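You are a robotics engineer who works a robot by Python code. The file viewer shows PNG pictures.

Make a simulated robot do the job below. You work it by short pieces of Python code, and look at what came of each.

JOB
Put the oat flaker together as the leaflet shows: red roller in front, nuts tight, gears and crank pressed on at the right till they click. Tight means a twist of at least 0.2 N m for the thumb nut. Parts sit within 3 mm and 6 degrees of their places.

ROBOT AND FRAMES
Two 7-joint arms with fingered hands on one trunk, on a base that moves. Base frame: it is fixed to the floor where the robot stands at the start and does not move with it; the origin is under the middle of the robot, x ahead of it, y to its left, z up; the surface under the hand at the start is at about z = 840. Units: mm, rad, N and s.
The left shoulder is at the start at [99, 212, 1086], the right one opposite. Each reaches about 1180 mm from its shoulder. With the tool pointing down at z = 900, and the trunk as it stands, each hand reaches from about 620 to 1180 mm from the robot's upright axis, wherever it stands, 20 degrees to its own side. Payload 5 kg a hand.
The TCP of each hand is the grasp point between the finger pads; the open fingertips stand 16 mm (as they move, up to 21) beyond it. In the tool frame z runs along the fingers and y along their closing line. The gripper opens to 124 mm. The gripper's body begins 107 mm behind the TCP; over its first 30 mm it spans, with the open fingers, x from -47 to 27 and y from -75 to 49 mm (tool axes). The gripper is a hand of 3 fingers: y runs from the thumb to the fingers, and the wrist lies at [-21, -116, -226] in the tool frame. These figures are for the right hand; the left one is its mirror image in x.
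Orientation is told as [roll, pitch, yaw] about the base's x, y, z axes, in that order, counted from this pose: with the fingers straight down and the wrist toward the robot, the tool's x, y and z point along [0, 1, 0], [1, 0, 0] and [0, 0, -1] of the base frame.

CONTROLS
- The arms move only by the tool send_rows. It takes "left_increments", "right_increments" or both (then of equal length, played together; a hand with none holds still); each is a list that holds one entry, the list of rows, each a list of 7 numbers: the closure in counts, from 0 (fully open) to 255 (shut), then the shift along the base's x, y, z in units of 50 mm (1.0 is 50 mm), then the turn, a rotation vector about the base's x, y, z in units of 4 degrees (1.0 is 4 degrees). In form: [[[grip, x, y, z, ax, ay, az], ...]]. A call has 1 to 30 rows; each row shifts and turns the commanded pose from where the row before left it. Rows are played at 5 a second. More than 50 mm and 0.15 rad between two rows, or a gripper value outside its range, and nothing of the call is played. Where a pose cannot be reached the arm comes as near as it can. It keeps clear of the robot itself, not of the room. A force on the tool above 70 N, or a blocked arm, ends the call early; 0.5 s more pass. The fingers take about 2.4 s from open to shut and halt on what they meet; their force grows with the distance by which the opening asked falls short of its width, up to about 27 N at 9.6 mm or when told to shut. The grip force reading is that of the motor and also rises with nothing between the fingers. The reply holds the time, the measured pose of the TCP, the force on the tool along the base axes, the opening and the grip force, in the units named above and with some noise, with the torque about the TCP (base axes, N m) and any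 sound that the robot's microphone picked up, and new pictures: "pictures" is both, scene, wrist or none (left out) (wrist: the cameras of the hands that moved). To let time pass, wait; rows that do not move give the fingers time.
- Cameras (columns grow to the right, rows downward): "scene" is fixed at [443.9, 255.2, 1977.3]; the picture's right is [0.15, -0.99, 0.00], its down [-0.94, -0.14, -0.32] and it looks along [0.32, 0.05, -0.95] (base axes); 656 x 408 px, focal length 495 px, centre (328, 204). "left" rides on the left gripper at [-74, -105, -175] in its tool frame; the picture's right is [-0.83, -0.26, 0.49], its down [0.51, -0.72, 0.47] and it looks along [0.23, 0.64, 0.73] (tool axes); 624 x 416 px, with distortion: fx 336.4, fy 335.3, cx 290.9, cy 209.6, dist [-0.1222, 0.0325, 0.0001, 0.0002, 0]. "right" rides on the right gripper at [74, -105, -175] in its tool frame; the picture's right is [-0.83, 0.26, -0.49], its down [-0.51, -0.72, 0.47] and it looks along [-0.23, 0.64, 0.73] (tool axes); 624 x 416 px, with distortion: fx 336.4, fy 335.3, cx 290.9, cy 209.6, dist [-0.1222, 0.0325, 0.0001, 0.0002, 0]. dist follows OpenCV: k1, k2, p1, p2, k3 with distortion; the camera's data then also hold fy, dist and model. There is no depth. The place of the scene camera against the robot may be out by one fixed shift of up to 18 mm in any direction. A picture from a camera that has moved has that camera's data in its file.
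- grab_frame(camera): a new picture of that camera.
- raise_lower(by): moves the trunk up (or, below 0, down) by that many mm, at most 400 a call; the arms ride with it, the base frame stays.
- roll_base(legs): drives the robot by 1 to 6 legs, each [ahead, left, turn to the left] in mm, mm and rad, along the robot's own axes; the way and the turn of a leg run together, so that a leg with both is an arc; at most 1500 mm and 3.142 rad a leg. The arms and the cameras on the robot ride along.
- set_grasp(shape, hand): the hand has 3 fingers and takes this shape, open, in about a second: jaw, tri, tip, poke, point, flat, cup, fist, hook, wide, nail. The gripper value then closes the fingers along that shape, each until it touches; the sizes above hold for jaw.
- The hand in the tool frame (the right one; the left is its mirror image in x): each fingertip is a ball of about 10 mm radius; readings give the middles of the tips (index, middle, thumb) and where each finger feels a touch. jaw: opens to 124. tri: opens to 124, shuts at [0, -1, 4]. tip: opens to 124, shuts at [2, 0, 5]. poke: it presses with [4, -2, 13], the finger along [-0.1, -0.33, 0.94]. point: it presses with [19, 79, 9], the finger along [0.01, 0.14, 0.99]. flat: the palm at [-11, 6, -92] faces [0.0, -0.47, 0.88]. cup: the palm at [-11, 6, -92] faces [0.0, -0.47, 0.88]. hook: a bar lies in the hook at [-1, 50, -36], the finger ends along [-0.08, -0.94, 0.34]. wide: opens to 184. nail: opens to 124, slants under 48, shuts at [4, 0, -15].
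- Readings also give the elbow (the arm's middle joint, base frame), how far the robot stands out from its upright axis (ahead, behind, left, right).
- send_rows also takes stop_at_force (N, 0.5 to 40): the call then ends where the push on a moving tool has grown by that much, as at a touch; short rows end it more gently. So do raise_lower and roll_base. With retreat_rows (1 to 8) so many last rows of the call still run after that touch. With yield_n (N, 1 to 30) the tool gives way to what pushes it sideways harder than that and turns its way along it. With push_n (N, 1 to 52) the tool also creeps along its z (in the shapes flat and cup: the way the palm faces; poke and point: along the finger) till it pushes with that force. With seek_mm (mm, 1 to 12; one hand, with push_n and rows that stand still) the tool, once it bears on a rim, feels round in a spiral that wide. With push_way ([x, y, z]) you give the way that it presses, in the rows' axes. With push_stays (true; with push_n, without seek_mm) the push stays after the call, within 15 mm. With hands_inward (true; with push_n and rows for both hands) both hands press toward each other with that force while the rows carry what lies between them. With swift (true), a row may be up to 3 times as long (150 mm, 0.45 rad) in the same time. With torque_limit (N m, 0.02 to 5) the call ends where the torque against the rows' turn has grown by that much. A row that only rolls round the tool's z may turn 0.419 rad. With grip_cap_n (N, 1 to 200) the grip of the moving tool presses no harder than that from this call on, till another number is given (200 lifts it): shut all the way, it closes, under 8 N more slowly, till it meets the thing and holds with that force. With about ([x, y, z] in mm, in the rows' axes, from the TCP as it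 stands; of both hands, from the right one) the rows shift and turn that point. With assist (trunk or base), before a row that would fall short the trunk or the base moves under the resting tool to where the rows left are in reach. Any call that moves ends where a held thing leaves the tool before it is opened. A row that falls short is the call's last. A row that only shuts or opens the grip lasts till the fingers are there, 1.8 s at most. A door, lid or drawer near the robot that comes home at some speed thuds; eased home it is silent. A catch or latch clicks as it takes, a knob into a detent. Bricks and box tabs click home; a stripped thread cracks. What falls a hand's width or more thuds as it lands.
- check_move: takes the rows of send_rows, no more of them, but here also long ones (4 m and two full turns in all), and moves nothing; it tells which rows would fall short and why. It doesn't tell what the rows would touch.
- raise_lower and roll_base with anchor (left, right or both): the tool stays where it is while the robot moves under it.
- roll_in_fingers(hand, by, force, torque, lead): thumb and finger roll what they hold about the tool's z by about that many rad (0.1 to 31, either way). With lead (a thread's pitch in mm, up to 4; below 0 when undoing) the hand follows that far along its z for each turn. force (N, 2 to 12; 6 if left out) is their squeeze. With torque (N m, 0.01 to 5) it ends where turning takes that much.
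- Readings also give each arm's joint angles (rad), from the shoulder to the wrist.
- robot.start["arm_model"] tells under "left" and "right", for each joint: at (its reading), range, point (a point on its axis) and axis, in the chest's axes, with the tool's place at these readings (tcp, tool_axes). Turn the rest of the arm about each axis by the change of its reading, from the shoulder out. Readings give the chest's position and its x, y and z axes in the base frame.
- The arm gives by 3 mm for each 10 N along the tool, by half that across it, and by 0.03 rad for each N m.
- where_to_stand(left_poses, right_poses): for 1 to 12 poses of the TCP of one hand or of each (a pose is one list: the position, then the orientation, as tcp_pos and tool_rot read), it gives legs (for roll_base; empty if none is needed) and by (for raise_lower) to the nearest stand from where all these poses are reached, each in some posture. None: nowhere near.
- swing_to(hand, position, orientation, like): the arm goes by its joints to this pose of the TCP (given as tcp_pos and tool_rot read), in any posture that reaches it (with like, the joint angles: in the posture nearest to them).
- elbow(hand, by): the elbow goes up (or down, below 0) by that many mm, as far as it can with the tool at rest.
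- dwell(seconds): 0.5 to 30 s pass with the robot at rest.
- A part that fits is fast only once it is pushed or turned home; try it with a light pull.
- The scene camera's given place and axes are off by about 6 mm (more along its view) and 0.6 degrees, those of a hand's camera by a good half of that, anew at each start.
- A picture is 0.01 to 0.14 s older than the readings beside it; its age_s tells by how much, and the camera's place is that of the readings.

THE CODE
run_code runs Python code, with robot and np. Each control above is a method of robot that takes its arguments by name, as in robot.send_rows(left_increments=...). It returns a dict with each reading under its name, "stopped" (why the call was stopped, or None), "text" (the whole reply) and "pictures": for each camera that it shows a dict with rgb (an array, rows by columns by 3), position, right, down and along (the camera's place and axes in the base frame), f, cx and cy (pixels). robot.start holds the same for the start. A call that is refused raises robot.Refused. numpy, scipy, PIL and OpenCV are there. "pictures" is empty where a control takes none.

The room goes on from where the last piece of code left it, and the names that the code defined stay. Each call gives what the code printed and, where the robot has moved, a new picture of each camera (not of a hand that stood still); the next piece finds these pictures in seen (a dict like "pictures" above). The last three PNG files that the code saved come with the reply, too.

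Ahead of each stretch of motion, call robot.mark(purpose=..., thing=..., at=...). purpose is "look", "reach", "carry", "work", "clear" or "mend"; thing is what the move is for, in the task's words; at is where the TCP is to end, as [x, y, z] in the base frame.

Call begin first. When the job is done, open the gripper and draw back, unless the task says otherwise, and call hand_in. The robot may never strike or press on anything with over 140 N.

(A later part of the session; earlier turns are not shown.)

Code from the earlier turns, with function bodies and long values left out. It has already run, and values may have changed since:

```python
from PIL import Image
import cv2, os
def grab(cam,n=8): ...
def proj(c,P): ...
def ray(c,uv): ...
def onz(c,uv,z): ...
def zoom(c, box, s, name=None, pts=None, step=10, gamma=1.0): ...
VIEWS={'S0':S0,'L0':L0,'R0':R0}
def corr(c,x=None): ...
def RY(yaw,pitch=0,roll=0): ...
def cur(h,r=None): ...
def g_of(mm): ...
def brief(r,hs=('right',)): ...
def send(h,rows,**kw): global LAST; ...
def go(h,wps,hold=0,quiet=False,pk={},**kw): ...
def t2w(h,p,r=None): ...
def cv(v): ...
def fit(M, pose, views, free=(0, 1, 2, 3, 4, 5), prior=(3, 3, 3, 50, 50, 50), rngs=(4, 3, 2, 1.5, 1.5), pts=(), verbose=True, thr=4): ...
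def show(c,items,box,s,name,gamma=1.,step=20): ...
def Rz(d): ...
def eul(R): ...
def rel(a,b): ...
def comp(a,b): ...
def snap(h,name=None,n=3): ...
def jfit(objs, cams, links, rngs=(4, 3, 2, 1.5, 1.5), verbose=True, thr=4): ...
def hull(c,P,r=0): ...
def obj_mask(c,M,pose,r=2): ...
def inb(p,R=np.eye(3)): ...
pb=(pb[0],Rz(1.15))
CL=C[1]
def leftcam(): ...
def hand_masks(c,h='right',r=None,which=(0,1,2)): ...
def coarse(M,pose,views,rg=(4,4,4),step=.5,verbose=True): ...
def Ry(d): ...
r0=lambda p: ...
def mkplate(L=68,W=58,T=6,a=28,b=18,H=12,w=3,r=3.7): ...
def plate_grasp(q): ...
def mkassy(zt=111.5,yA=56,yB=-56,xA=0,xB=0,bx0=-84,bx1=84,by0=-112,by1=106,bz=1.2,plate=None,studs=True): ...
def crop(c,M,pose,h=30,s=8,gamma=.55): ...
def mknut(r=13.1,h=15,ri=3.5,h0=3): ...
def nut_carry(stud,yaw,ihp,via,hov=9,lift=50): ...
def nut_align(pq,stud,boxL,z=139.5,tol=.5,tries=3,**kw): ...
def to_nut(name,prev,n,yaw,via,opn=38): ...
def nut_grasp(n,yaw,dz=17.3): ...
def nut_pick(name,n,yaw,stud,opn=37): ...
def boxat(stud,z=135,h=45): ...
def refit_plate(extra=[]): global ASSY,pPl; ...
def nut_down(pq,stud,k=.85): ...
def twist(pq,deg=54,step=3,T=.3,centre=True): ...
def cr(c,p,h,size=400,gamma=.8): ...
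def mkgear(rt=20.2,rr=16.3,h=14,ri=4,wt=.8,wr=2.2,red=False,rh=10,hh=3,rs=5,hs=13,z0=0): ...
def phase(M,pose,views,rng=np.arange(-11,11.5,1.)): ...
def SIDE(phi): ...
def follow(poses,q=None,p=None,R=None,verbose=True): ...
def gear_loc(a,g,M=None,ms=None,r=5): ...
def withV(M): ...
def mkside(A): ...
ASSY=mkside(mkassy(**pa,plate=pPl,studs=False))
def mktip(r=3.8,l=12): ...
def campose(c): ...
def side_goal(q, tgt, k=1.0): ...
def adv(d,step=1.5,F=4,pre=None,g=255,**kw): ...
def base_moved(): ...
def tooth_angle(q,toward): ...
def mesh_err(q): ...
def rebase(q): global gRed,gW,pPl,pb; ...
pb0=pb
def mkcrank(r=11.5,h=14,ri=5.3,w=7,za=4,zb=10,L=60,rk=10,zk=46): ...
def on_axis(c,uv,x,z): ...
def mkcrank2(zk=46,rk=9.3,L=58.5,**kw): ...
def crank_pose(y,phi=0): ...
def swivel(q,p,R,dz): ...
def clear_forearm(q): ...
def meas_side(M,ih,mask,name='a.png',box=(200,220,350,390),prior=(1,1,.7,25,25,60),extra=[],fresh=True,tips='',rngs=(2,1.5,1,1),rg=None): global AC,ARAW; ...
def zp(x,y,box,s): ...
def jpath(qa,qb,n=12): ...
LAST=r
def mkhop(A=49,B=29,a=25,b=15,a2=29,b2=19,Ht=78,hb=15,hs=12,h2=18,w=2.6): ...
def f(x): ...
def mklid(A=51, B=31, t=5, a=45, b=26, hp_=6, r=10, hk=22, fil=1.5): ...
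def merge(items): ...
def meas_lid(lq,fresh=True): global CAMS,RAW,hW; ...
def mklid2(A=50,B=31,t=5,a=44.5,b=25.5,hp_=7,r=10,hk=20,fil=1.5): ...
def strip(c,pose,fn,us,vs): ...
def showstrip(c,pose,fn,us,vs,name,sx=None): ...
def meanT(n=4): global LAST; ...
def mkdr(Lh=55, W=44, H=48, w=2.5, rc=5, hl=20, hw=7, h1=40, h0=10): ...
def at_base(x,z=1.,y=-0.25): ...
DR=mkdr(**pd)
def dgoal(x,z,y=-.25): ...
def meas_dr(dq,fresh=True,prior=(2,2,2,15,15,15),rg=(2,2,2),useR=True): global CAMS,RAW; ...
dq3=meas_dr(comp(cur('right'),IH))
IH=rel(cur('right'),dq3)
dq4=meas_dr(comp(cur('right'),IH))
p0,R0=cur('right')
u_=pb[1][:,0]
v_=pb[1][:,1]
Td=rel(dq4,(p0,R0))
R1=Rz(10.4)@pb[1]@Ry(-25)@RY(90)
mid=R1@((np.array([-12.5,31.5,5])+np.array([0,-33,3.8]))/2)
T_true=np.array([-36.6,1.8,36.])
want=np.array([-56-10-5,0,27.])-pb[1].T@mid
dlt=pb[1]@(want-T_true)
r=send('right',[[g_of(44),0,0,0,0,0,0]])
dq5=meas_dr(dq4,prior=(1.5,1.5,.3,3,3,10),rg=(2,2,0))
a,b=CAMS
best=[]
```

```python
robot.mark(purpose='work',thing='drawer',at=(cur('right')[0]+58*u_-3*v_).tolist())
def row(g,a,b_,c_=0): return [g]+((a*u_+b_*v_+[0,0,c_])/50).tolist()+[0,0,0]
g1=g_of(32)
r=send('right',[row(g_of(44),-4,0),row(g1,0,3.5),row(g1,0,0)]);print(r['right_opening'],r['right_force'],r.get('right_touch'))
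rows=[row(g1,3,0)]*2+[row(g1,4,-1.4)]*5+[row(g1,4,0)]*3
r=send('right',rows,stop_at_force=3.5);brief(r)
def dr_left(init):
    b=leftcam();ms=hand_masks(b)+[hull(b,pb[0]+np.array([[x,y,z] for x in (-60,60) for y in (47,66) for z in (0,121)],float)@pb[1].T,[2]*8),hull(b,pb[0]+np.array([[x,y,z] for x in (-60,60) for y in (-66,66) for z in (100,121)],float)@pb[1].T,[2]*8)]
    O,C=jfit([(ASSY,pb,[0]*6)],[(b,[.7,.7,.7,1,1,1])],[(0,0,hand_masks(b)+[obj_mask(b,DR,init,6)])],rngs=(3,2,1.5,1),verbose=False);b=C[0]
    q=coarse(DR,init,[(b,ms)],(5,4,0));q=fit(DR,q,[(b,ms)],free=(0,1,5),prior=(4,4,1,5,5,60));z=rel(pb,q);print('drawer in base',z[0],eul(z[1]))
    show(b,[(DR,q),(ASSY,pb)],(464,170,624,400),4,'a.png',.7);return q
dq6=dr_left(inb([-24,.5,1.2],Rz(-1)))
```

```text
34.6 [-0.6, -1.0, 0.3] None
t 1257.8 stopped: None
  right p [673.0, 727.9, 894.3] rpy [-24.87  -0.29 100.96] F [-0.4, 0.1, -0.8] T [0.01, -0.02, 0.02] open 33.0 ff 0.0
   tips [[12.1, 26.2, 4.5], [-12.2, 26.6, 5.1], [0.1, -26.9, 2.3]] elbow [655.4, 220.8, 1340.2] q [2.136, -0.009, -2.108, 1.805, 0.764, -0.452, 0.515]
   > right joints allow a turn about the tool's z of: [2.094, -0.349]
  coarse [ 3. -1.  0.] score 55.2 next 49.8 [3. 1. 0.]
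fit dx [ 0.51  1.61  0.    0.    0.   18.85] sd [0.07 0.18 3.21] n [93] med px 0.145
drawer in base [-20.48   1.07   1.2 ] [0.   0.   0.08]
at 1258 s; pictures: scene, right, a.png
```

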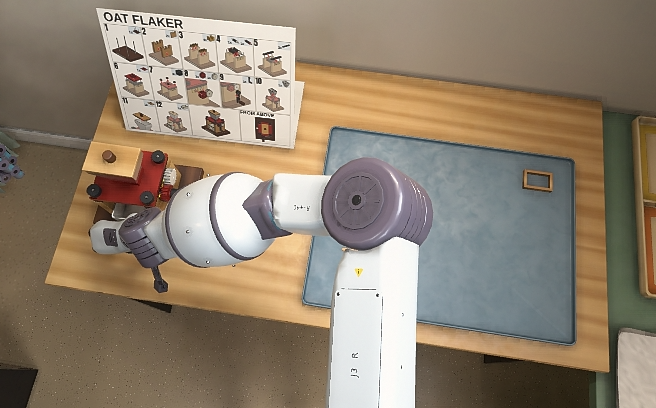

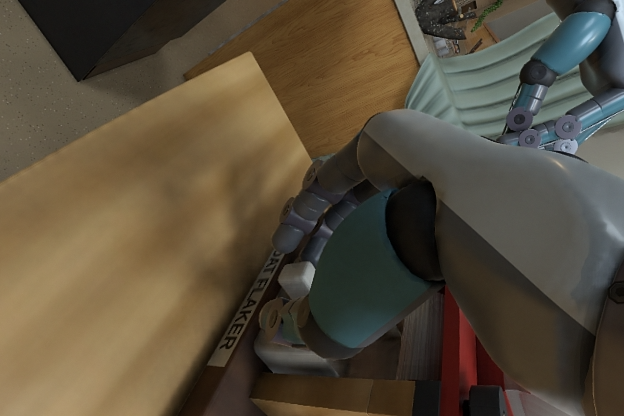

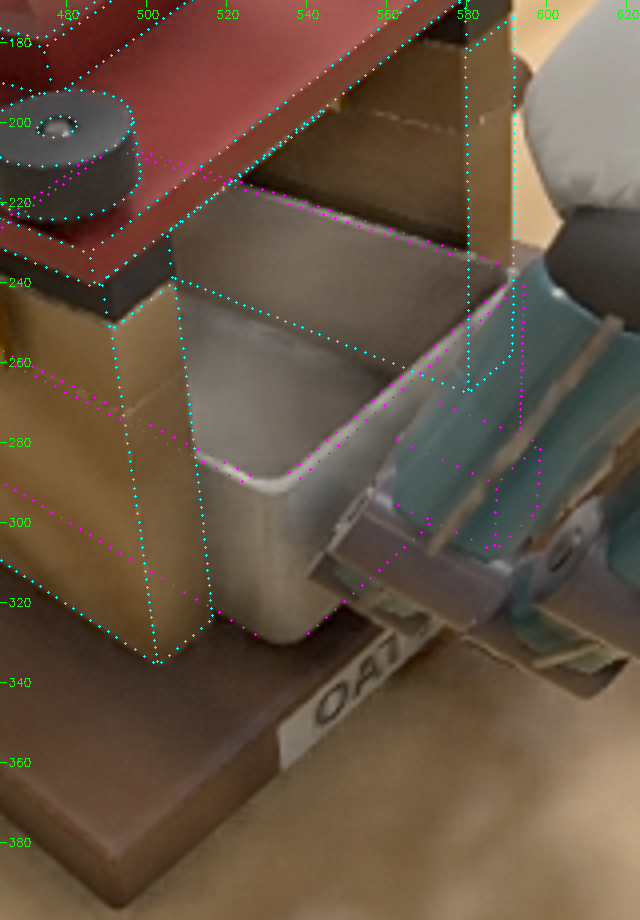

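```python
rows=[row(g1,3.5,-.3)]*4+[row(g1,2,0)]*8
r=send('right',rows,stop_at_force=4);brief(r)
dq7=dr_left(inb([0,0,1.2],Rz(0)))
```

```text
t 1263.3 stopped: stopped in row 12 (right hand): the force on the tool changed by as much as was asked; the commanded pose now lies on the row's line, as far along as the tool got
  right p [697.2, 725.8, 895.2] rpy [-24.87  -0.29 101.07] F [-1.8, 0.3, -0.1] T [-0.03, 0.02, 0.02] open 33.4 ff 0.0
   tips [[12.1, 26.2, 4.5], [-12.2, 26.6, 5.1], [0.1, -26.9, 2.3]] elbow [653.9, 220.2, 1339.8] q [2.126, 0.0, -2.115, 1.754, 0.836, -0.408, 0.426]
   > right_touch: [-, [-18.1, 22.7, 15.8], -]
   > right joints allow a turn about the tool's z of: [2.618, -0.349]
   > stopped in row 12 (right hand): the force on the tool changed by as much as was asked; the commanded pose now lies on the row's line, as far along as the tool got
  coarse [ 3.5 -1.   0. ] score 15.5 next 13.7 [ 0.5 -1.   0. ]
fit dx [ 0.02 -0.49  0.    0.    0.    4.41] sd [ 0.36  0.69 14.44] n [35] med px 0.15
drawer in base [ 3.51 -1.53  1.2 ] [0.   0.   0.25]
at 1264 s; pictures: scene, right, a.png
```

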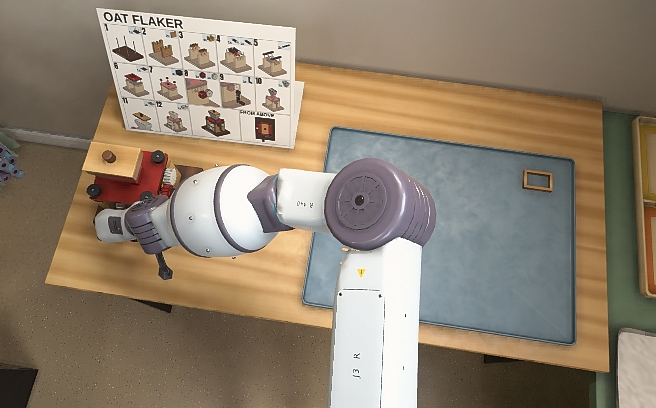

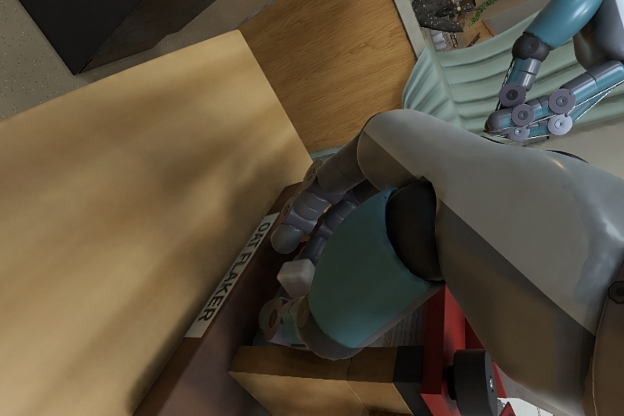

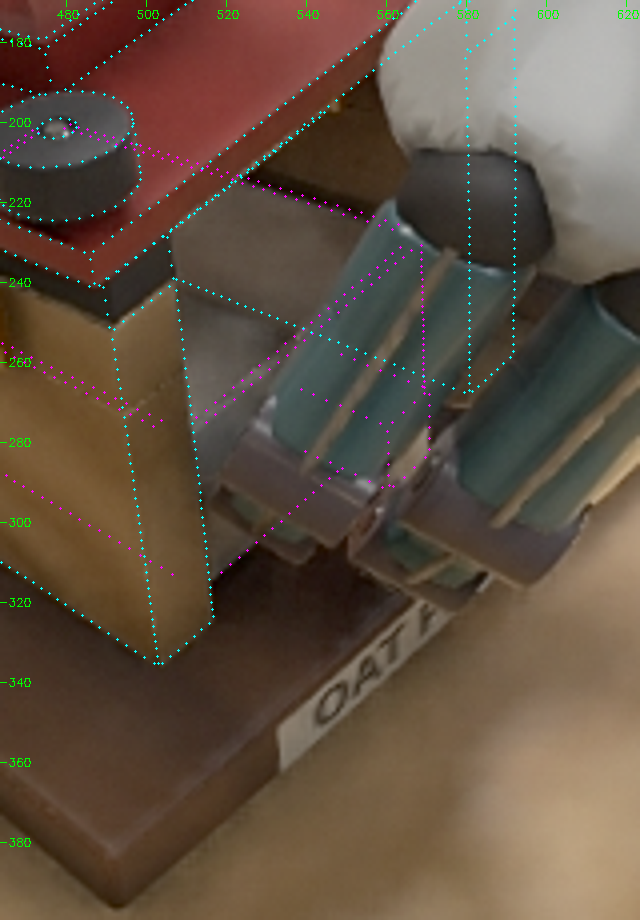

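```python
VIEWS['R43']=snap('right',None,2)
# leaflet plane from its corners seen in two cameras
import glob
print(sorted(glob.glob('pics/*'))[-8:],len(glob.glob('pics/*')))
ims=[]
for k in ['R29','R30','R31','R32','L1','L5']:
    im=VIEWS[k]['rgb'].copy();cv2.putText(im,k,(10,400),0,.8,(255,0,0),2);ims.append(im)
Image.fromarray(np.vstack([np.hstack(ims[i:i+2]) for i in (0,2,4)])).save('a.png')
```

```text
['pics/997_left.json', 'pics/997_left.png', 'pics/998_left.json', 'pics/998_left.png', 'pics/998_right.json', 'pics/998_right.png', 'pics/998_scene.json', 'pics/998_scene.png'] 2010
at 1266 s; pictures: a.png
```

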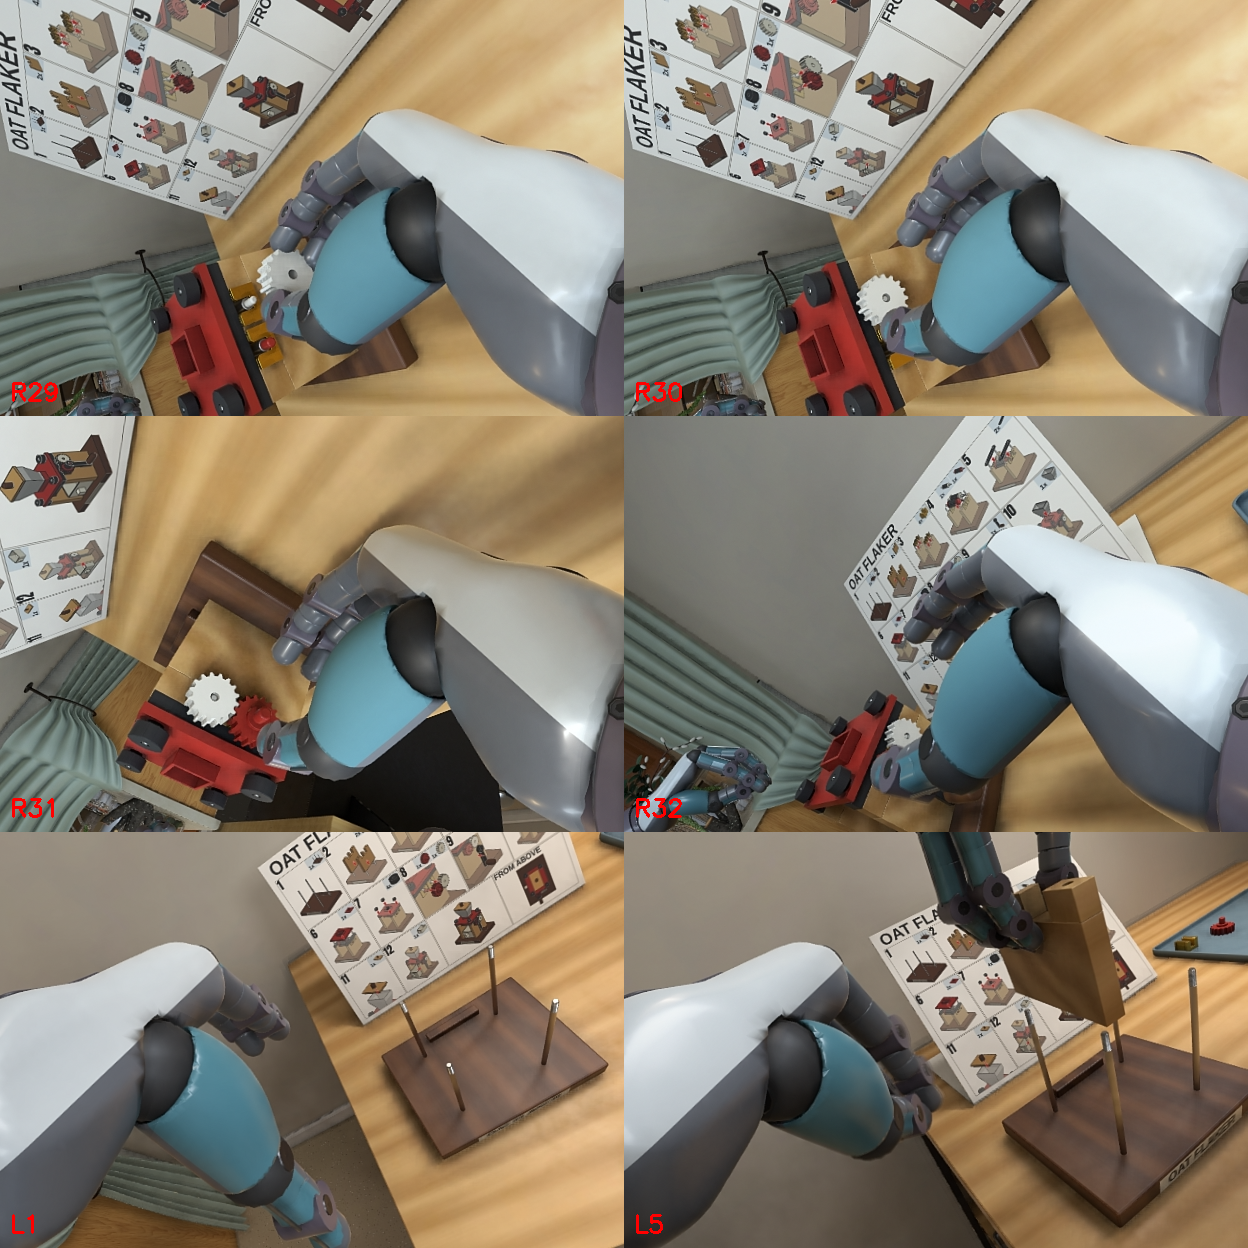

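```python
import json,re
fs=sorted(glob.glob('pics/*_right.json'),key=lambda f:int(re.findall(r'(\d+)_',f)[0]))
print(open(fs[-1]).read()[:600])
J=[]
for f in fs:
    j=json.load(open(f));J.append((f,j))
print(len(J))
```

```text
{"position": [580.1, 594.6, 1023.0], "right": [0.4871, 0.3569, 0.7972], "down": [0.7837, -0.5814, -0.2185], "along": [0.3855, 0.7311, -0.5629], "f": 336.4, "cx": 290.9, "cy": 209.6, "fy": 335.3, "dist": [-0.1222, 0.0325, 0.0001, 0.0002, 0], "model": "radial", "age_s": 0.041}
471
at 1266 s; pictures: none, as the robot has not moved
```

```python
def loadpic(f,j):
    d=dict(j);d['rgb']=np.array(Image.open(f[:-4]+'png').convert('RGB'));d['cam']='right'
    for k in ('position','right','down','along'): d[k]=np.array(d[k],float)
    return corr(d)
Pt=np.array([950,480,895.]);sel=[]
for f,j in J:
    d=Pt-np.array(j['position']);z=d@np.array(j['along'])
    if z<50: continue
    u=290.9+336*d@np.array(j['right'])/z;v=209.6+336*d@np.array(j['down'])/z
    if 40<u<600 and 30<v<390 and (u<290 or v<105) and np.linalg.norm(d)<420: sel.append((f,j,u,v,np.linalg.norm(d)))
print(len(sel));last=None
for f,j,u,v,D in sel:
    if last is None or np.linalg.norm(np.array(j['position'])-last)>15: print(f,j['position'],round(u),round(v),round(D));last=np.array(j['position'])
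```

```text
18
pics/555_right.json [632.6, 260.4, 1037.7] 370 53 411
pics/849_right.json [641.5, 441.6, 1030.6] 527 61 339
pics/855_right.json [640.6, 456.6, 1029.7] 547 45 338
at 1266 s; pictures: none, as the robot has not moved
```

```python
S=[(f,loadpic(f,j)) for f,j,u,v,D in sel if D<345];print([(f,c['position'].round(1).tolist()) for f,c in S])
c=S[-1][1];zoom(c,(455,5,585,125),8,'a.png',gamma=.6)
```

```text
[('pics/849_right.json', [640.8, 440.9, 1028.6]), ('pics/850_right.json', [640.8, 440.9, 1028.6]), ('pics/851_right.json', [640.8, 440.9, 1028.6]), ('pics/853_right.json', [639.9, 455.8, 1027.7]), ('pics/854_right.json', [639.9, 455.8, 1027.7]), ('pics/855_right.json', [639.9, 455.9, 1027.7]), ('pics/857_right.json', [641.2, 457.8, 1028.9]), ('pics/858_right.json', [641.2, 457.7, 1028.9]), ('pics/860_right.json', [641.0, 457.8, 1029.1]), ('pics/863_right.json', [638.9, 454.8, 1029.4]), ('pics/864_right.json', [639.0, 454.8, 1029.4]), ('pics/865_right.json', [639.0, 454.8, 1029.4]), ('pics/870_right.json', [639.3, 455.0, 1029.4]), ('pics/876_right.json', [639.3, 454.9, 1029.4]), ('pics/877_right.json', [639.3, 454.9, 1029.4]), ('pics/879_right.json', [639.3, 454.9, 1029.4])]
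at 1266 s; pictures: a.png
```

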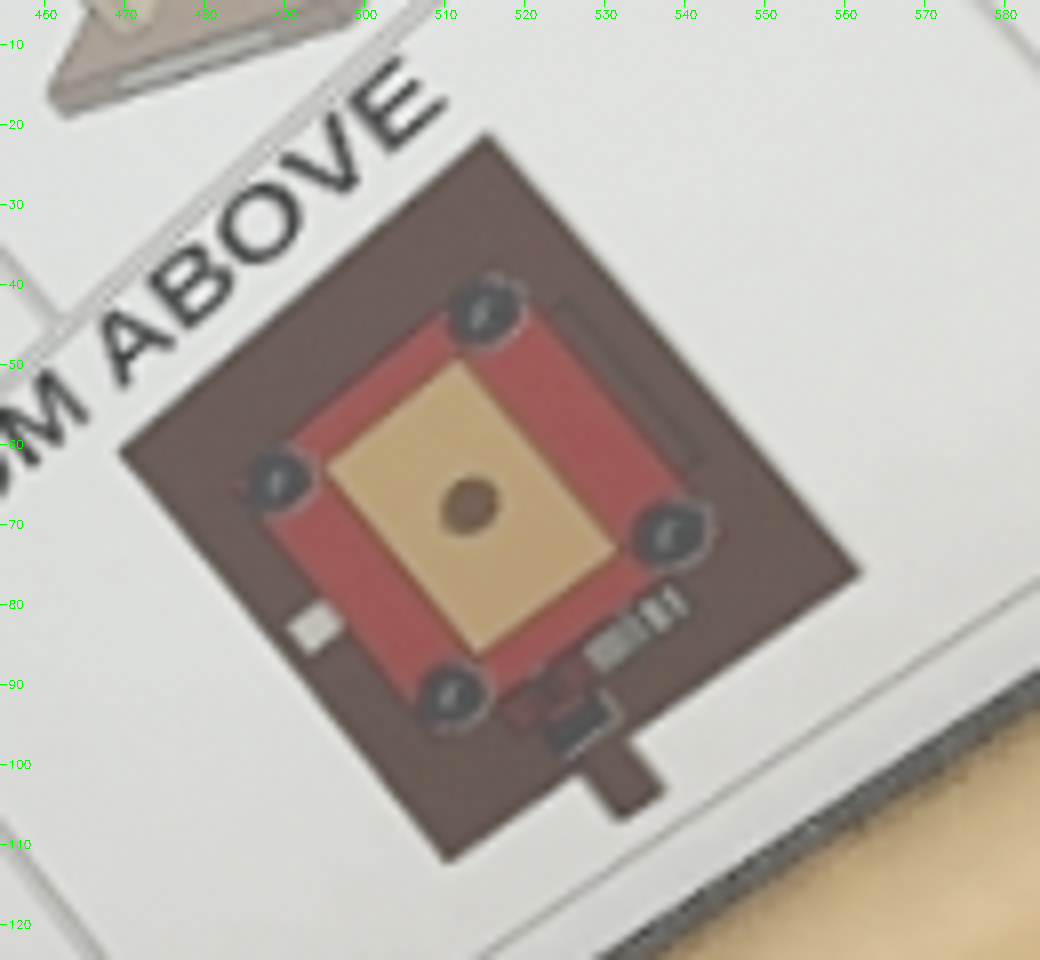

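```python
def undist(c,uv):
    v=ray(c,np.array(uv,float));return np.stack([v@c['right'],v@c['down']],-1)/(v@c['along'])[...,None]
def redist(c,xy): return proj(c,c['position']+100*(xy[...,:1]*c['right']+xy[...,1:]*c['down']+c['along']))
cor=[(469.2,60.8),(515.4,20.8),(562.3,75.9),(510.3,112.6)]  # front-left, rear-left, rear-right, front-right
H=cv2.getPerspectiveTransform(np.float32([(-85,110),(85,110),(85,-110),(-85,-110)]),np.float32(undist(c,cor)))
sc=4;xs=np.arange(-100,100,1/sc);ys=np.arange(120,-150,-1/sc);G=np.stack(np.meshgrid(xs,ys),-1)
uv=redist(c,cv2.perspectiveTransform(G.reshape(-1,1,2).astype(np.float64),H).reshape(G.shape)).astype(np.float32)
ref=cv2.remap(c['rgb'],uv[...,0],uv[...,1],cv2.INTER_CUBIC);g0=cv2.cvtColor(ref,cv2.COLOR_RGB2GRAY).astype(np.float32);acc=[]
for f,cc in S[3:]:
    im=cv2.remap(cc['rgb'],uv[...,0],uv[...,1],cv2.INTER_CUBIC);g=cv2.cvtColor(im,cv2.COLOR_RGB2GRAY).astype(np.float32)
    Wm=np.eye(2,3,dtype=np.float32)
    try:
        _,Wm=cv2.findTransformECC(g0,g,Wm,cv2.MOTION_AFFINE,(3,200,1e-6),None,15);acc.append(cv2.warpAffine(im,Wm,im.shape[1::-1],flags=cv2.INTER_CUBIC+cv2.WARP_INVERSE_MAP).astype(float))
    except Exception as ex: pass
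M_=np.mean(acc,0);print(len(acc));im=(255*(M_/255)**.7).astype(np.uint8)
for x in range(-100,100,10): cv2.line(im,(int((x+100)*sc),0),(int((x+100)*sc),10),(0,200,0),1);cv2.putText(im,str(x),(int((x+100)*sc)-12,22),0,.35,(0,120,0),1)
Image.fromarray(im).save('a.png')
def prof(y0,y1): k=(ys>y0)&(ys<y1);return M_[k].mean(0)
for nm,(y0,y1) in dict(handle=(-4,4),side=(15,30)).items():
    p=prof(y0,y1);print(nm);print([(float(x),p[int((x+100)*sc)].round().astype(int).tolist()) for x in list(range(-90,-52,2))+list(range(52,90,2))])
```

```text
13
handle
[(-90.0, [221, 222, 216]), (-88.0, [218, 217, 212]), (-86.0, [154, 151, 146]), (-84.0, [74, 68, 63]), (-82.0, [48, 40, 35]), (-80.0, [49, 41, 35]), (-78.0, [80, 74, 66]), (-76.0, [145, 141, 131]), (-74.0, [178, 176, 164]), (-72.0, [174, 173, 160]), (-70.0, [170, 169, 157]), (-68.0, [171, 170, 157]), (-66.0, [175, 173, 161]), (-64.0, [173, 166, 155]), (-62.0, [149, 132, 123]), (-60.0, [118, 86, 79]), (-58.0, [105, 56, 52]), (-56.0, [111, 48, 45]), (-54.0, [119, 49, 46]), (52.0, [123, 48, 47]), (54.0, [122, 50, 49]), (56.0, [116, 53, 51]), (58.0, [97, 48, 46]), (60.0, [77, 43, 41]), (62.0, [70, 48, 45]), (64.0, [68, 52, 48]), (66.0, [64, 51, 47]), (68.0, [59, 48, 44]), (70.0, [60, 48, 45]), (72.0, [63, 51, 47]), (74.0, [65, 52, 47]), (76.0, [66, 52, 47]), (78.0, [67, 53, 48]), (80.0, [63, 50, 45]), (82.0, [52, 42, 37]), (84.0, [87, 80, 75]), (86.0, [172, 168, 162]), (88.0, [205, 204, 198])]
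side
[(-90.0, [222, 224, 218]), (-88.0, [217, 217, 211]), (-86.0, [152, 149, 143]), (-84.0, [75, 68, 63]), (-82.0, [53, 44, 39]), (-80.0, [61, 49, 44]), (-78.0, [65, 52, 47]), (-76.0, [66, 52, 47]), (-74.0, [66, 52, 47]), (-72.0, [65, 52, 47]), (-70.0, [65, 52, 47]), (-68.0, [65, 52, 47]), (-66.0, [66, 52, 47]), (-64.0, [66, 50, 45]), (-62.0, [66, 43, 40]), (-60.0, [80, 44, 41]), (-58.0, [103, 52, 50]), (-56.0, [116, 53, 51]), (-54.0, [120, 50, 48]), (52.0, [124, 49, 47]), (54.0, [123, 51, 49]), (56.0, [117, 54, 52]), (58.0, [98, 49, 47]), (60.0, [78, 44, 41]), (62.0, [71, 49, 45]), (64.0, [69, 53, 48]), (66.0, [64, 52, 47]), (68.0, [60, 48, 44]), (70.0, [60, 49, 45]), (72.0, [64, 51, 47]), (74.0, [66, 53, 48]), (76.0, [66, 53, 47]), (78.0, [67, 53, 48]), (80.0, [63, 50, 45]), (82.0, [53, 43, 38]), (84.0, [90, 83, 78]), (86.0, [172, 169, 163]), (88.0, [206, 206, 201])]
at 1266 s; pictures: a.png
```

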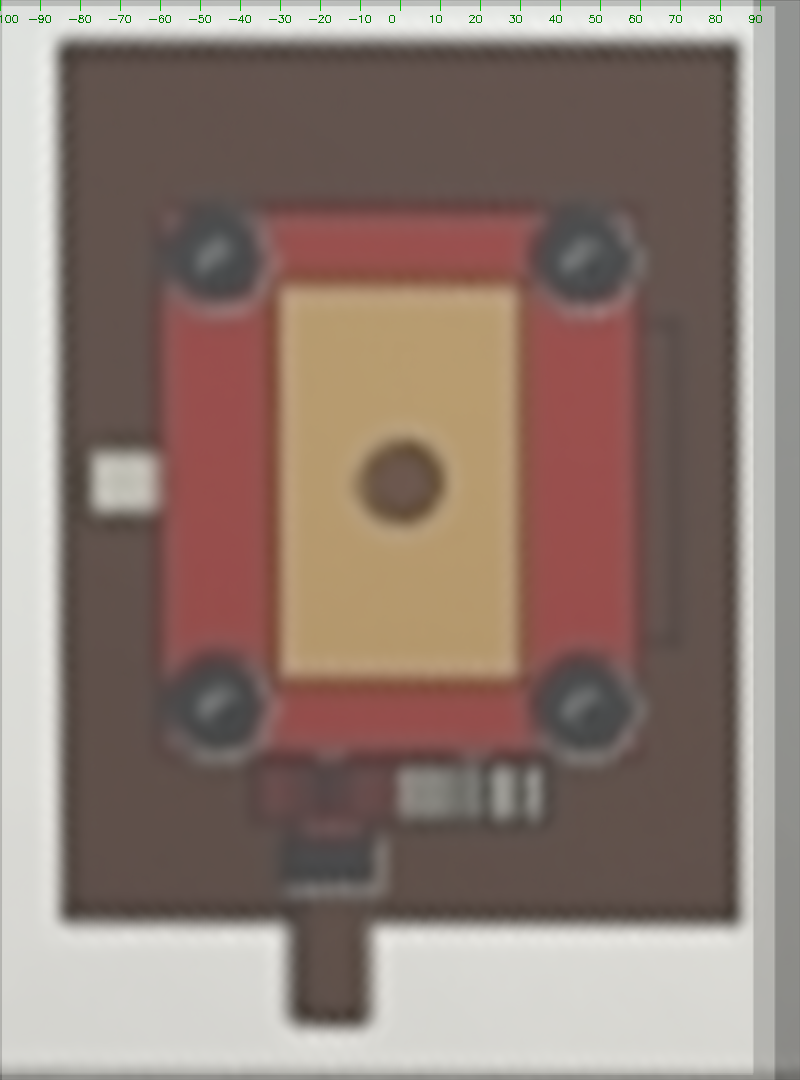

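```python
aa=corr(snap('right',None,3));bb=grab('left',3);B_=dict(CL);B_['rgb']=bb['rgb'];RAW=(aa,B_)
dq8=meas_dr(inb([3.5,-.5,1.2],Rz(0)),False,prior=(1.5,1.5,.3,3,3,10),rg=(2,2,0))
show(CAMS[0],[(DR,dq8),(ASSY,pb)],(220,240,400,416),5.5,'b.png',.6)
# where is the stop?
c1=cv('L1');zoom(c1,(410,160,495,220),10,'c.png',gamma=.6);
print('tips in drawer',[rel(dq8,(t,np.eye(3)))[0].round(1) for t in t2w('right',np.array(LAST['right_fingertips']))])
```

```text
coarse [0.  0.5 0. ] score 35.4 next 30.8 [ 0.  -1.5  0. ]
  obj [-0.1   0.38  0.07 -0.11  0.2  -3.06] sd [0.43 0.64 0.26 2.98 2.85 8.3 ]
  cam [ 0.2  -0.08  0.28 -1.07 -0.88 -0.96] sd [0.46 0.47 0.44 2.17 1.95 2.09]
  cam [-0.05 -0.01 -0.13  0.04 -0.03 -0.01] sd [0.15 0.14 0.18 0.42 0.4  0.45]
  n [30, 27, 520, 112] med px 0.19
drawer in base [3.41 0.38 1.27] [-0.01  0.01 -0.18] in hand [-56.24  -8.21  57.84]
tips in drawer [array([-89.3,  18.2,  19.8]), array([-67.5,  22.6,  29.5]), array([-69.7, -32.2,  26.6])]
at 1269 s; pictures: a.png, b.png, c.png
```

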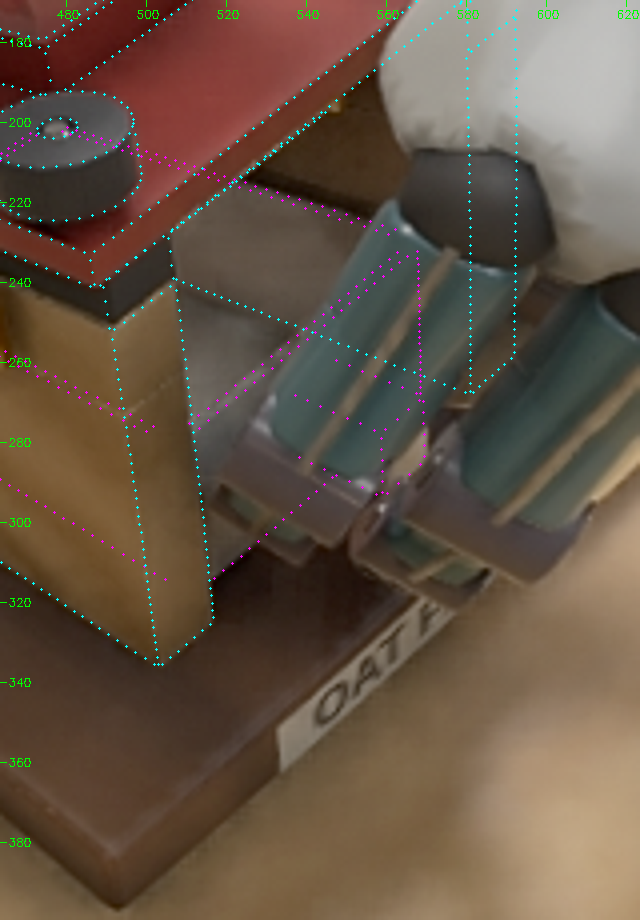

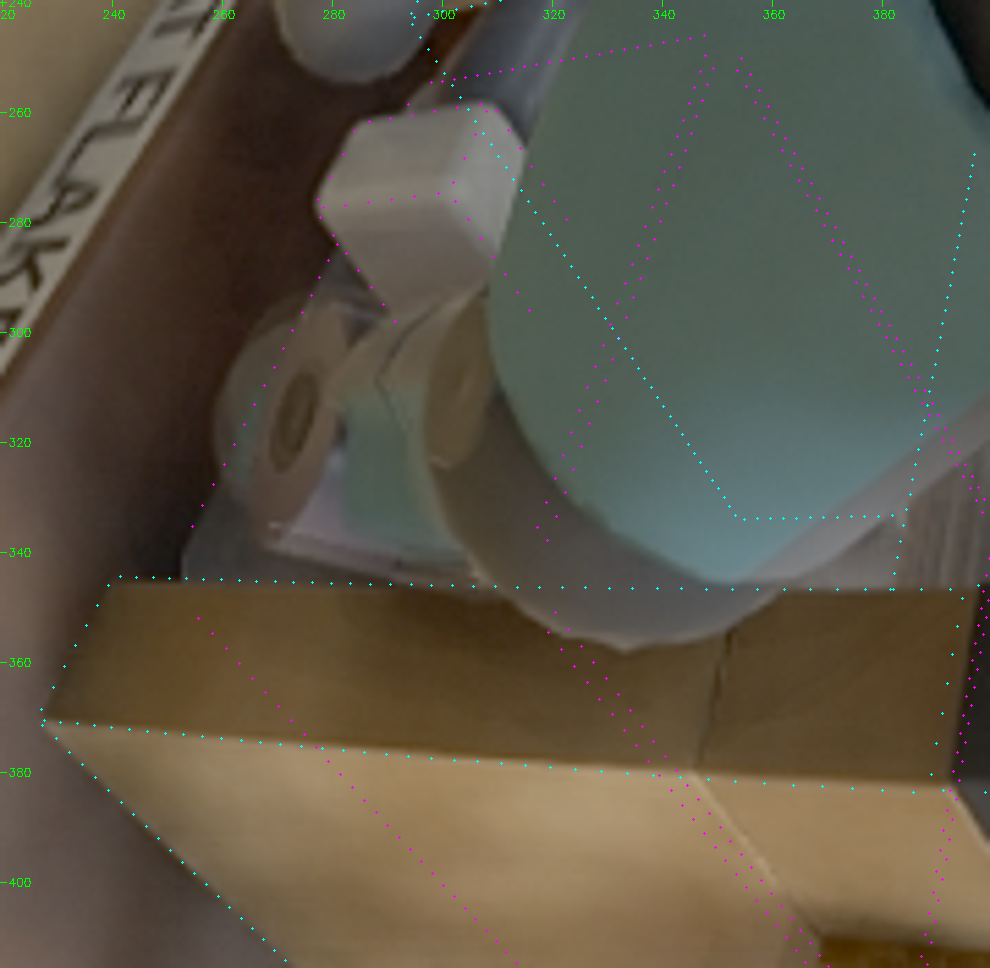

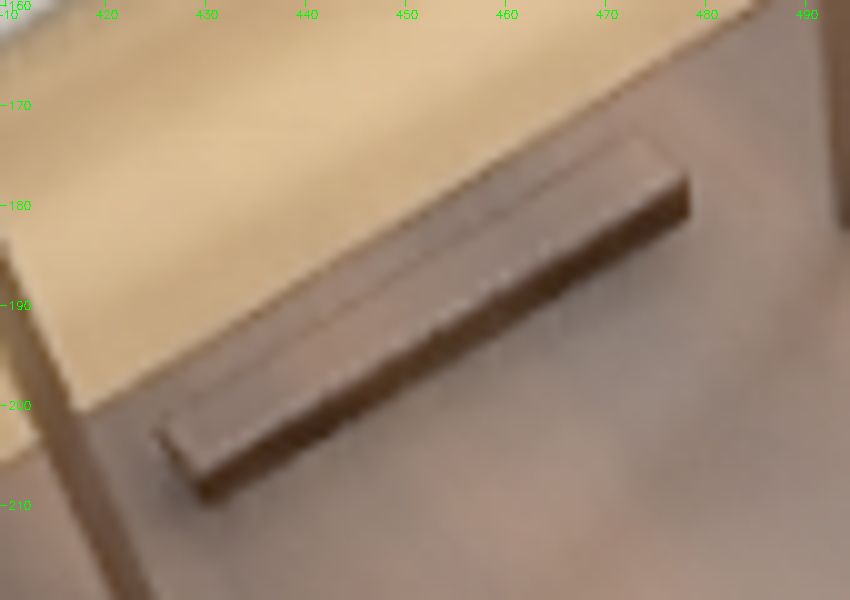

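```python
zoom(c1,(380,105,570,290),5.5,'a.png',gamma=.6)
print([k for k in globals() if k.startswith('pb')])
P=onz(c1,np.array([(430.3,210.2),(478.3,180.8)]),866);print(P)
print(onz(c1,np.array([(429.8,207),(478.2,176.8),(473,172.3),(424.8,202)]),874))
```

```text
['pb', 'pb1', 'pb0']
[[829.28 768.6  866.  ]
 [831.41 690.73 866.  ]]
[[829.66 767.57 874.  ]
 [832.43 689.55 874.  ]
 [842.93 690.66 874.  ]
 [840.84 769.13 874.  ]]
at 1269 s; pictures: a.png
```

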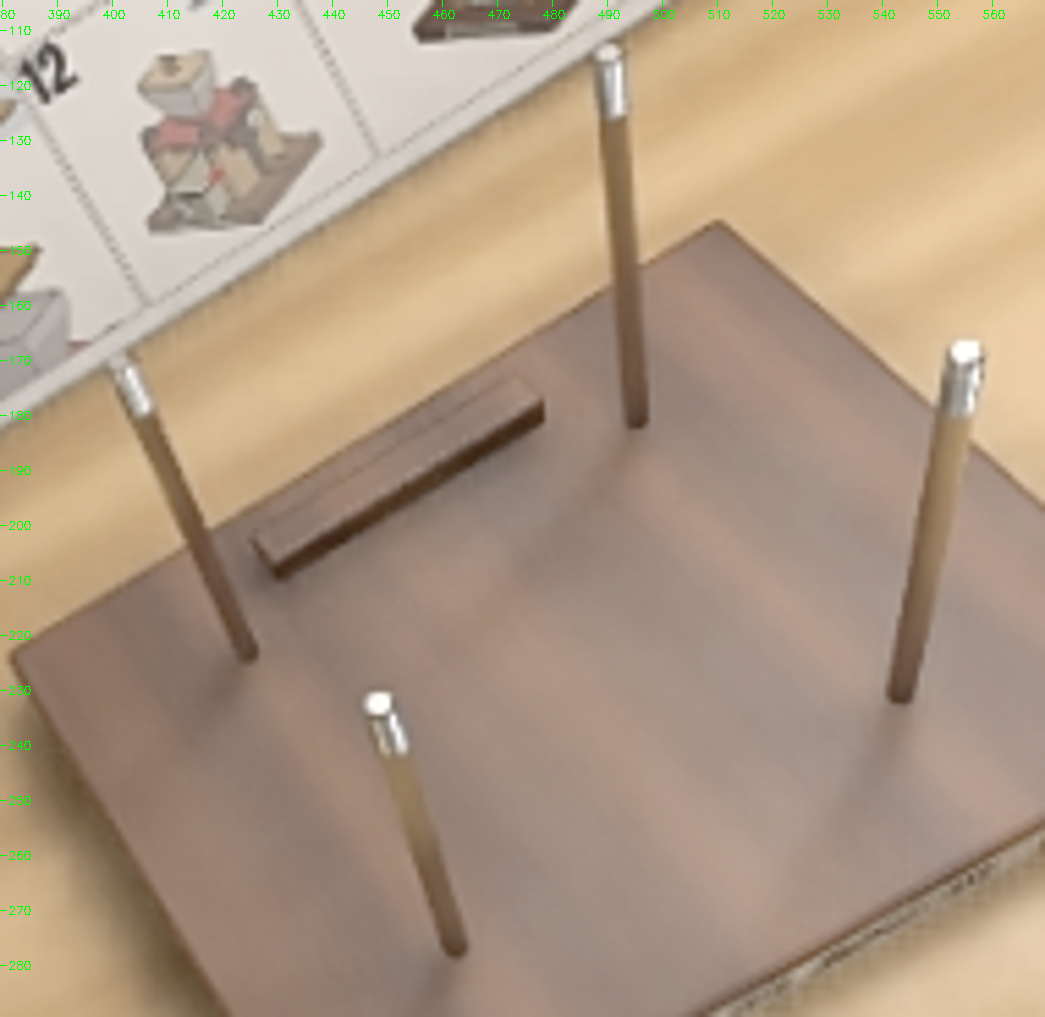

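```python
Sd=onz(c1,np.array([(424.6,223.6),(495.3,181.2),(462.4,277.0),(543.3,230.9)]),866);print(Sd)
cen=Sd.mean(0);ex=(Sd[0]+Sd[1]-Sd[2]-Sd[3])/2;print(np.linalg.norm(ex));ex/=np.linalg.norm(ex);print('stop x',(P-cen)@ex,'rear edge',(onz(c1,np.array([(381.5,223),(510,144.5)]),866)-cen)@ex)
print(pb0[0],pb[0])
```

```text
[[815.18 785.83 866.  ]
 [817.41 673.85 866.  ]
 [723.43 783.77 866.  ]
 [725.59 672.01 866.  ]]
91.8021761579986
stop x [59.71 60.18] rear edge [83.49 83.39]
[770.71 729.   865.07] [769.29 731.93 865.07]
at 1269 s; pictures: none, as the robot has not moved
```

```python
p0,R0=cur('right');R1=Rz(5)@R0
mid_t=np.array([-12.3,15.3,5]);th_t=np.array([0,-17.3,3.5])
Rd=dq8[1].T@R1;m_,t_=Rd@mid_t,Rd@th_t
want=np.array([-68.6-m_[0],-(m_[1]+t_[1])/2,27.8-(m_[2]+t_[2])/2]);print('tips then',want+m_,want+t_,want+Rd@np.array([12.3,13,5]))
p1=dq8[0]+dq8[1]@want;print(p1-p0)
robot.mark(purpose='mend',thing='drawer',at=(p1-3*u_).tolist())
r=go('right',[(p0-2.5*u_,R0,g1),(p1,R1,g1)],pk=dict(n=3,blend=2),hold=1,stop_at_force=3)
dq9=meas_dr(dq8,prior=(1.5,1.5,.3,3,3,10),rg=(2,2,0))
T_=comp(campose(CAMS[0]),rel(campose(RAW[0]),cur('right')))
print('tips at pinch',rel(dq9,(T_[0]+T_[1]@mid_t,np.eye(3)))[0],rel(dq9,(T_[0]+T_[1]@th_t,np.eye(3)))[0])
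```

```text
tips then [-68.6   17.28  29.79] [-71.19 -17.28  25.81] [-89.49   9.11  19.43]
[-1.75  4.9   0.22]
t 1271.2 stopped: None
  right p [697.0, 730.9, 894.9] rpy [-24.87  -0.34 105.94] F [-2.0, -1.1, 0.1] T [0.01, 0.02, -0.04] open 32.5 ff 0.0
   tips [[12.0, 25.1, 4.7], [-13.0, 25.3, 5.2], [1.1, -25.7, 3.3]] elbow [653.0, 220.6, 1339.4] q [2.124, -0.005, -2.119, 1.726, 0.97, -0.342, 0.234]
   > right_touch: [-, -, [-6.8, -27.7, 14.9]]
   > right joints allow a turn about the tool's z of: [2.793, -0.349]
  coarse [0. 0. 0.] score 37.4 next 33.6 [ 0. -2.  0.]
  obj [-0.22  0.34  0.09 -0.16  0.32 -0.83] sd [0.39 0.6  0.26 2.98 2.82 7.8 ]
  cam [ 0.02 -0.    0.19 -0.79  0.02 -0.7 ] sd [0.46 0.43 0.42 2.14 1.97 2.01]
  cam [-0.05 -0.01 -0.14  0.04 -0.03 -0.01] sd [0.15 0.14 0.18 0.42 0.4  0.45]
  n [33, 32, 513, 105] med px 0.2
drawer in base [3.19 0.73 1.36] [-0.01  0.03 -0.22] in hand [-54.37 -19.17  56.45]
tips at pinch [-66.98  17.53  28.63] [-69.6  -17.02  24.67]
at 1272 s; pictures: scene, right, a.png, b.png
```

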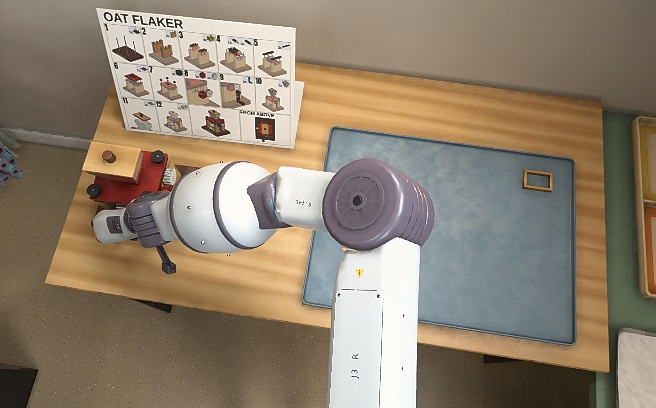

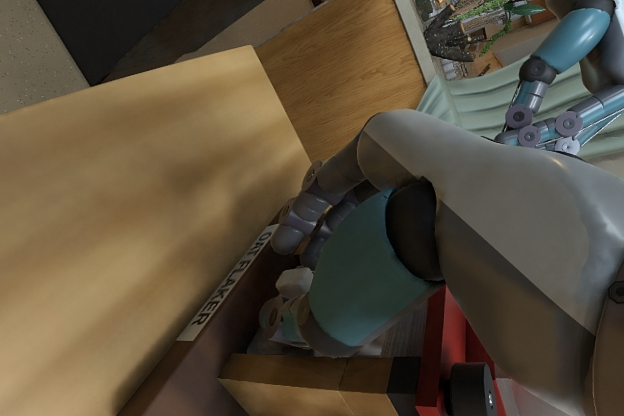

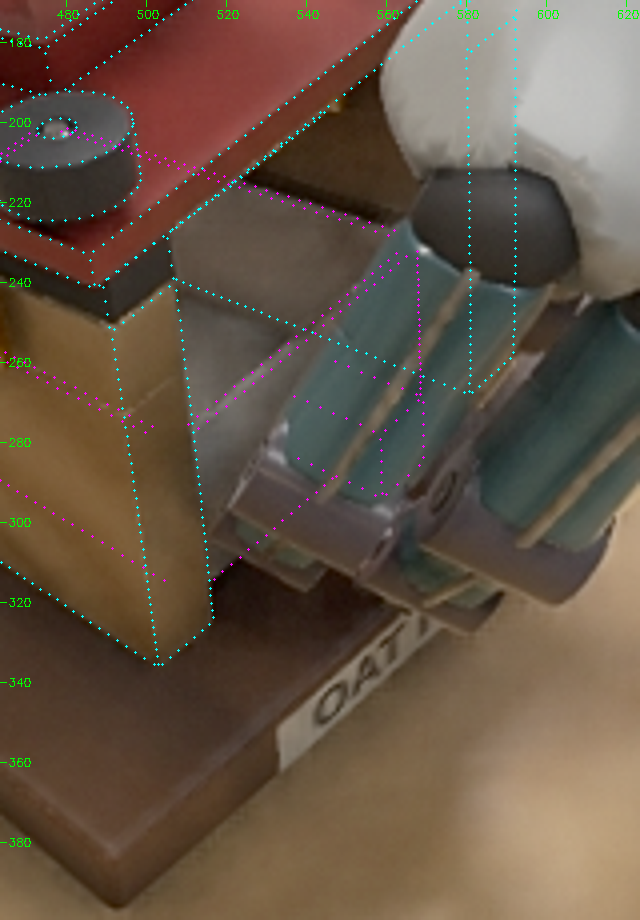

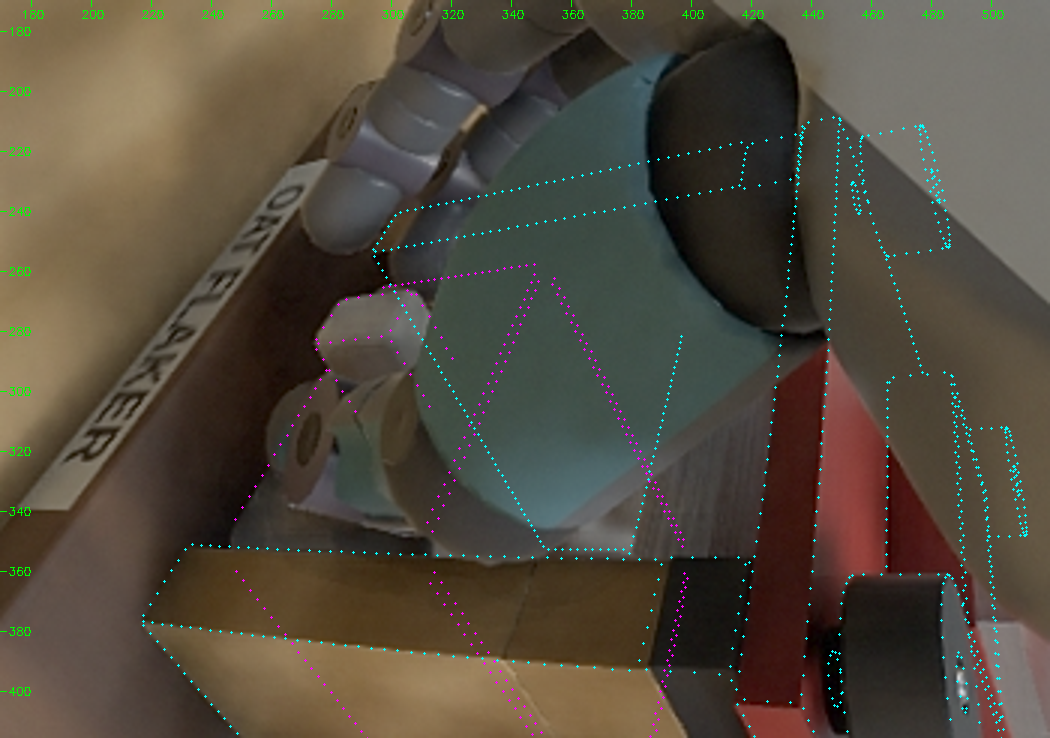

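```python
g2=g_of(7)
r=send('right',[row(g1,-2.5,-.4),row(g2,0,0),row(g2,0,0)],grip_cap_n=6);brief(r)
dq10=meas_dr(dq9,prior=(1.5,1.5,.3,3,3,15),rg=(2,2,0))
```

```text
t 1275.4 stopped: None
  right p [694.8, 732.2, 894.8] rpy [-24.87  -0.23 106.05] F [-0.4, -0.1, 0.6] T [-0.02, 0.02, -0.02] open 13.1 ff 6.4
   tips [[11.9, 12.4, 3.8], [-11.4, 14.7, 4.2], [-0.5, -16.1, 2.8]] elbow [655.6, 220.2, 1340.3] q [2.121, -0.003, -2.115, 1.733, 0.963, -0.347, 0.236]
   > left_mean force: [-0.16, -0.02, -0.05]
   > right_mean force: [-0.06, 0.02, 0.15]
   > right_touch: [-, [-10.3, 8.0, 2.6], [-1.8, -6.9, 4.2]]
   > right joints allow a turn about the tool's z of: [2.793, -0.175]
  coarse [-2. -1.  0.] score 33.0 next 29.3 [-1.   0.5  0. ]
  obj [  0.4    0.18  -0.01   0.41  -0.03 -16.26] sd [ 0.42  0.75  0.28  2.98  2.9  10.89]
  cam [ 0.06  0.13  0.27 -0.72  0.32 -0.66] sd [0.48 0.44 0.46 2.2  1.99 2.01]
  cam [-0.05  0.   -0.14 -0.   -0.   -0.05] sd [0.15 0.14 0.18 0.42 0.39 0.45]
  n [49, 15, 537, 99] med px 0.18
drawer in base [ 1.58 -0.08  1.35] [ 0.01  0.03 -1.15] in hand [-54.35 -21.46  56.38]
at 1276 s; pictures: scene, right, a.png, b.png
```

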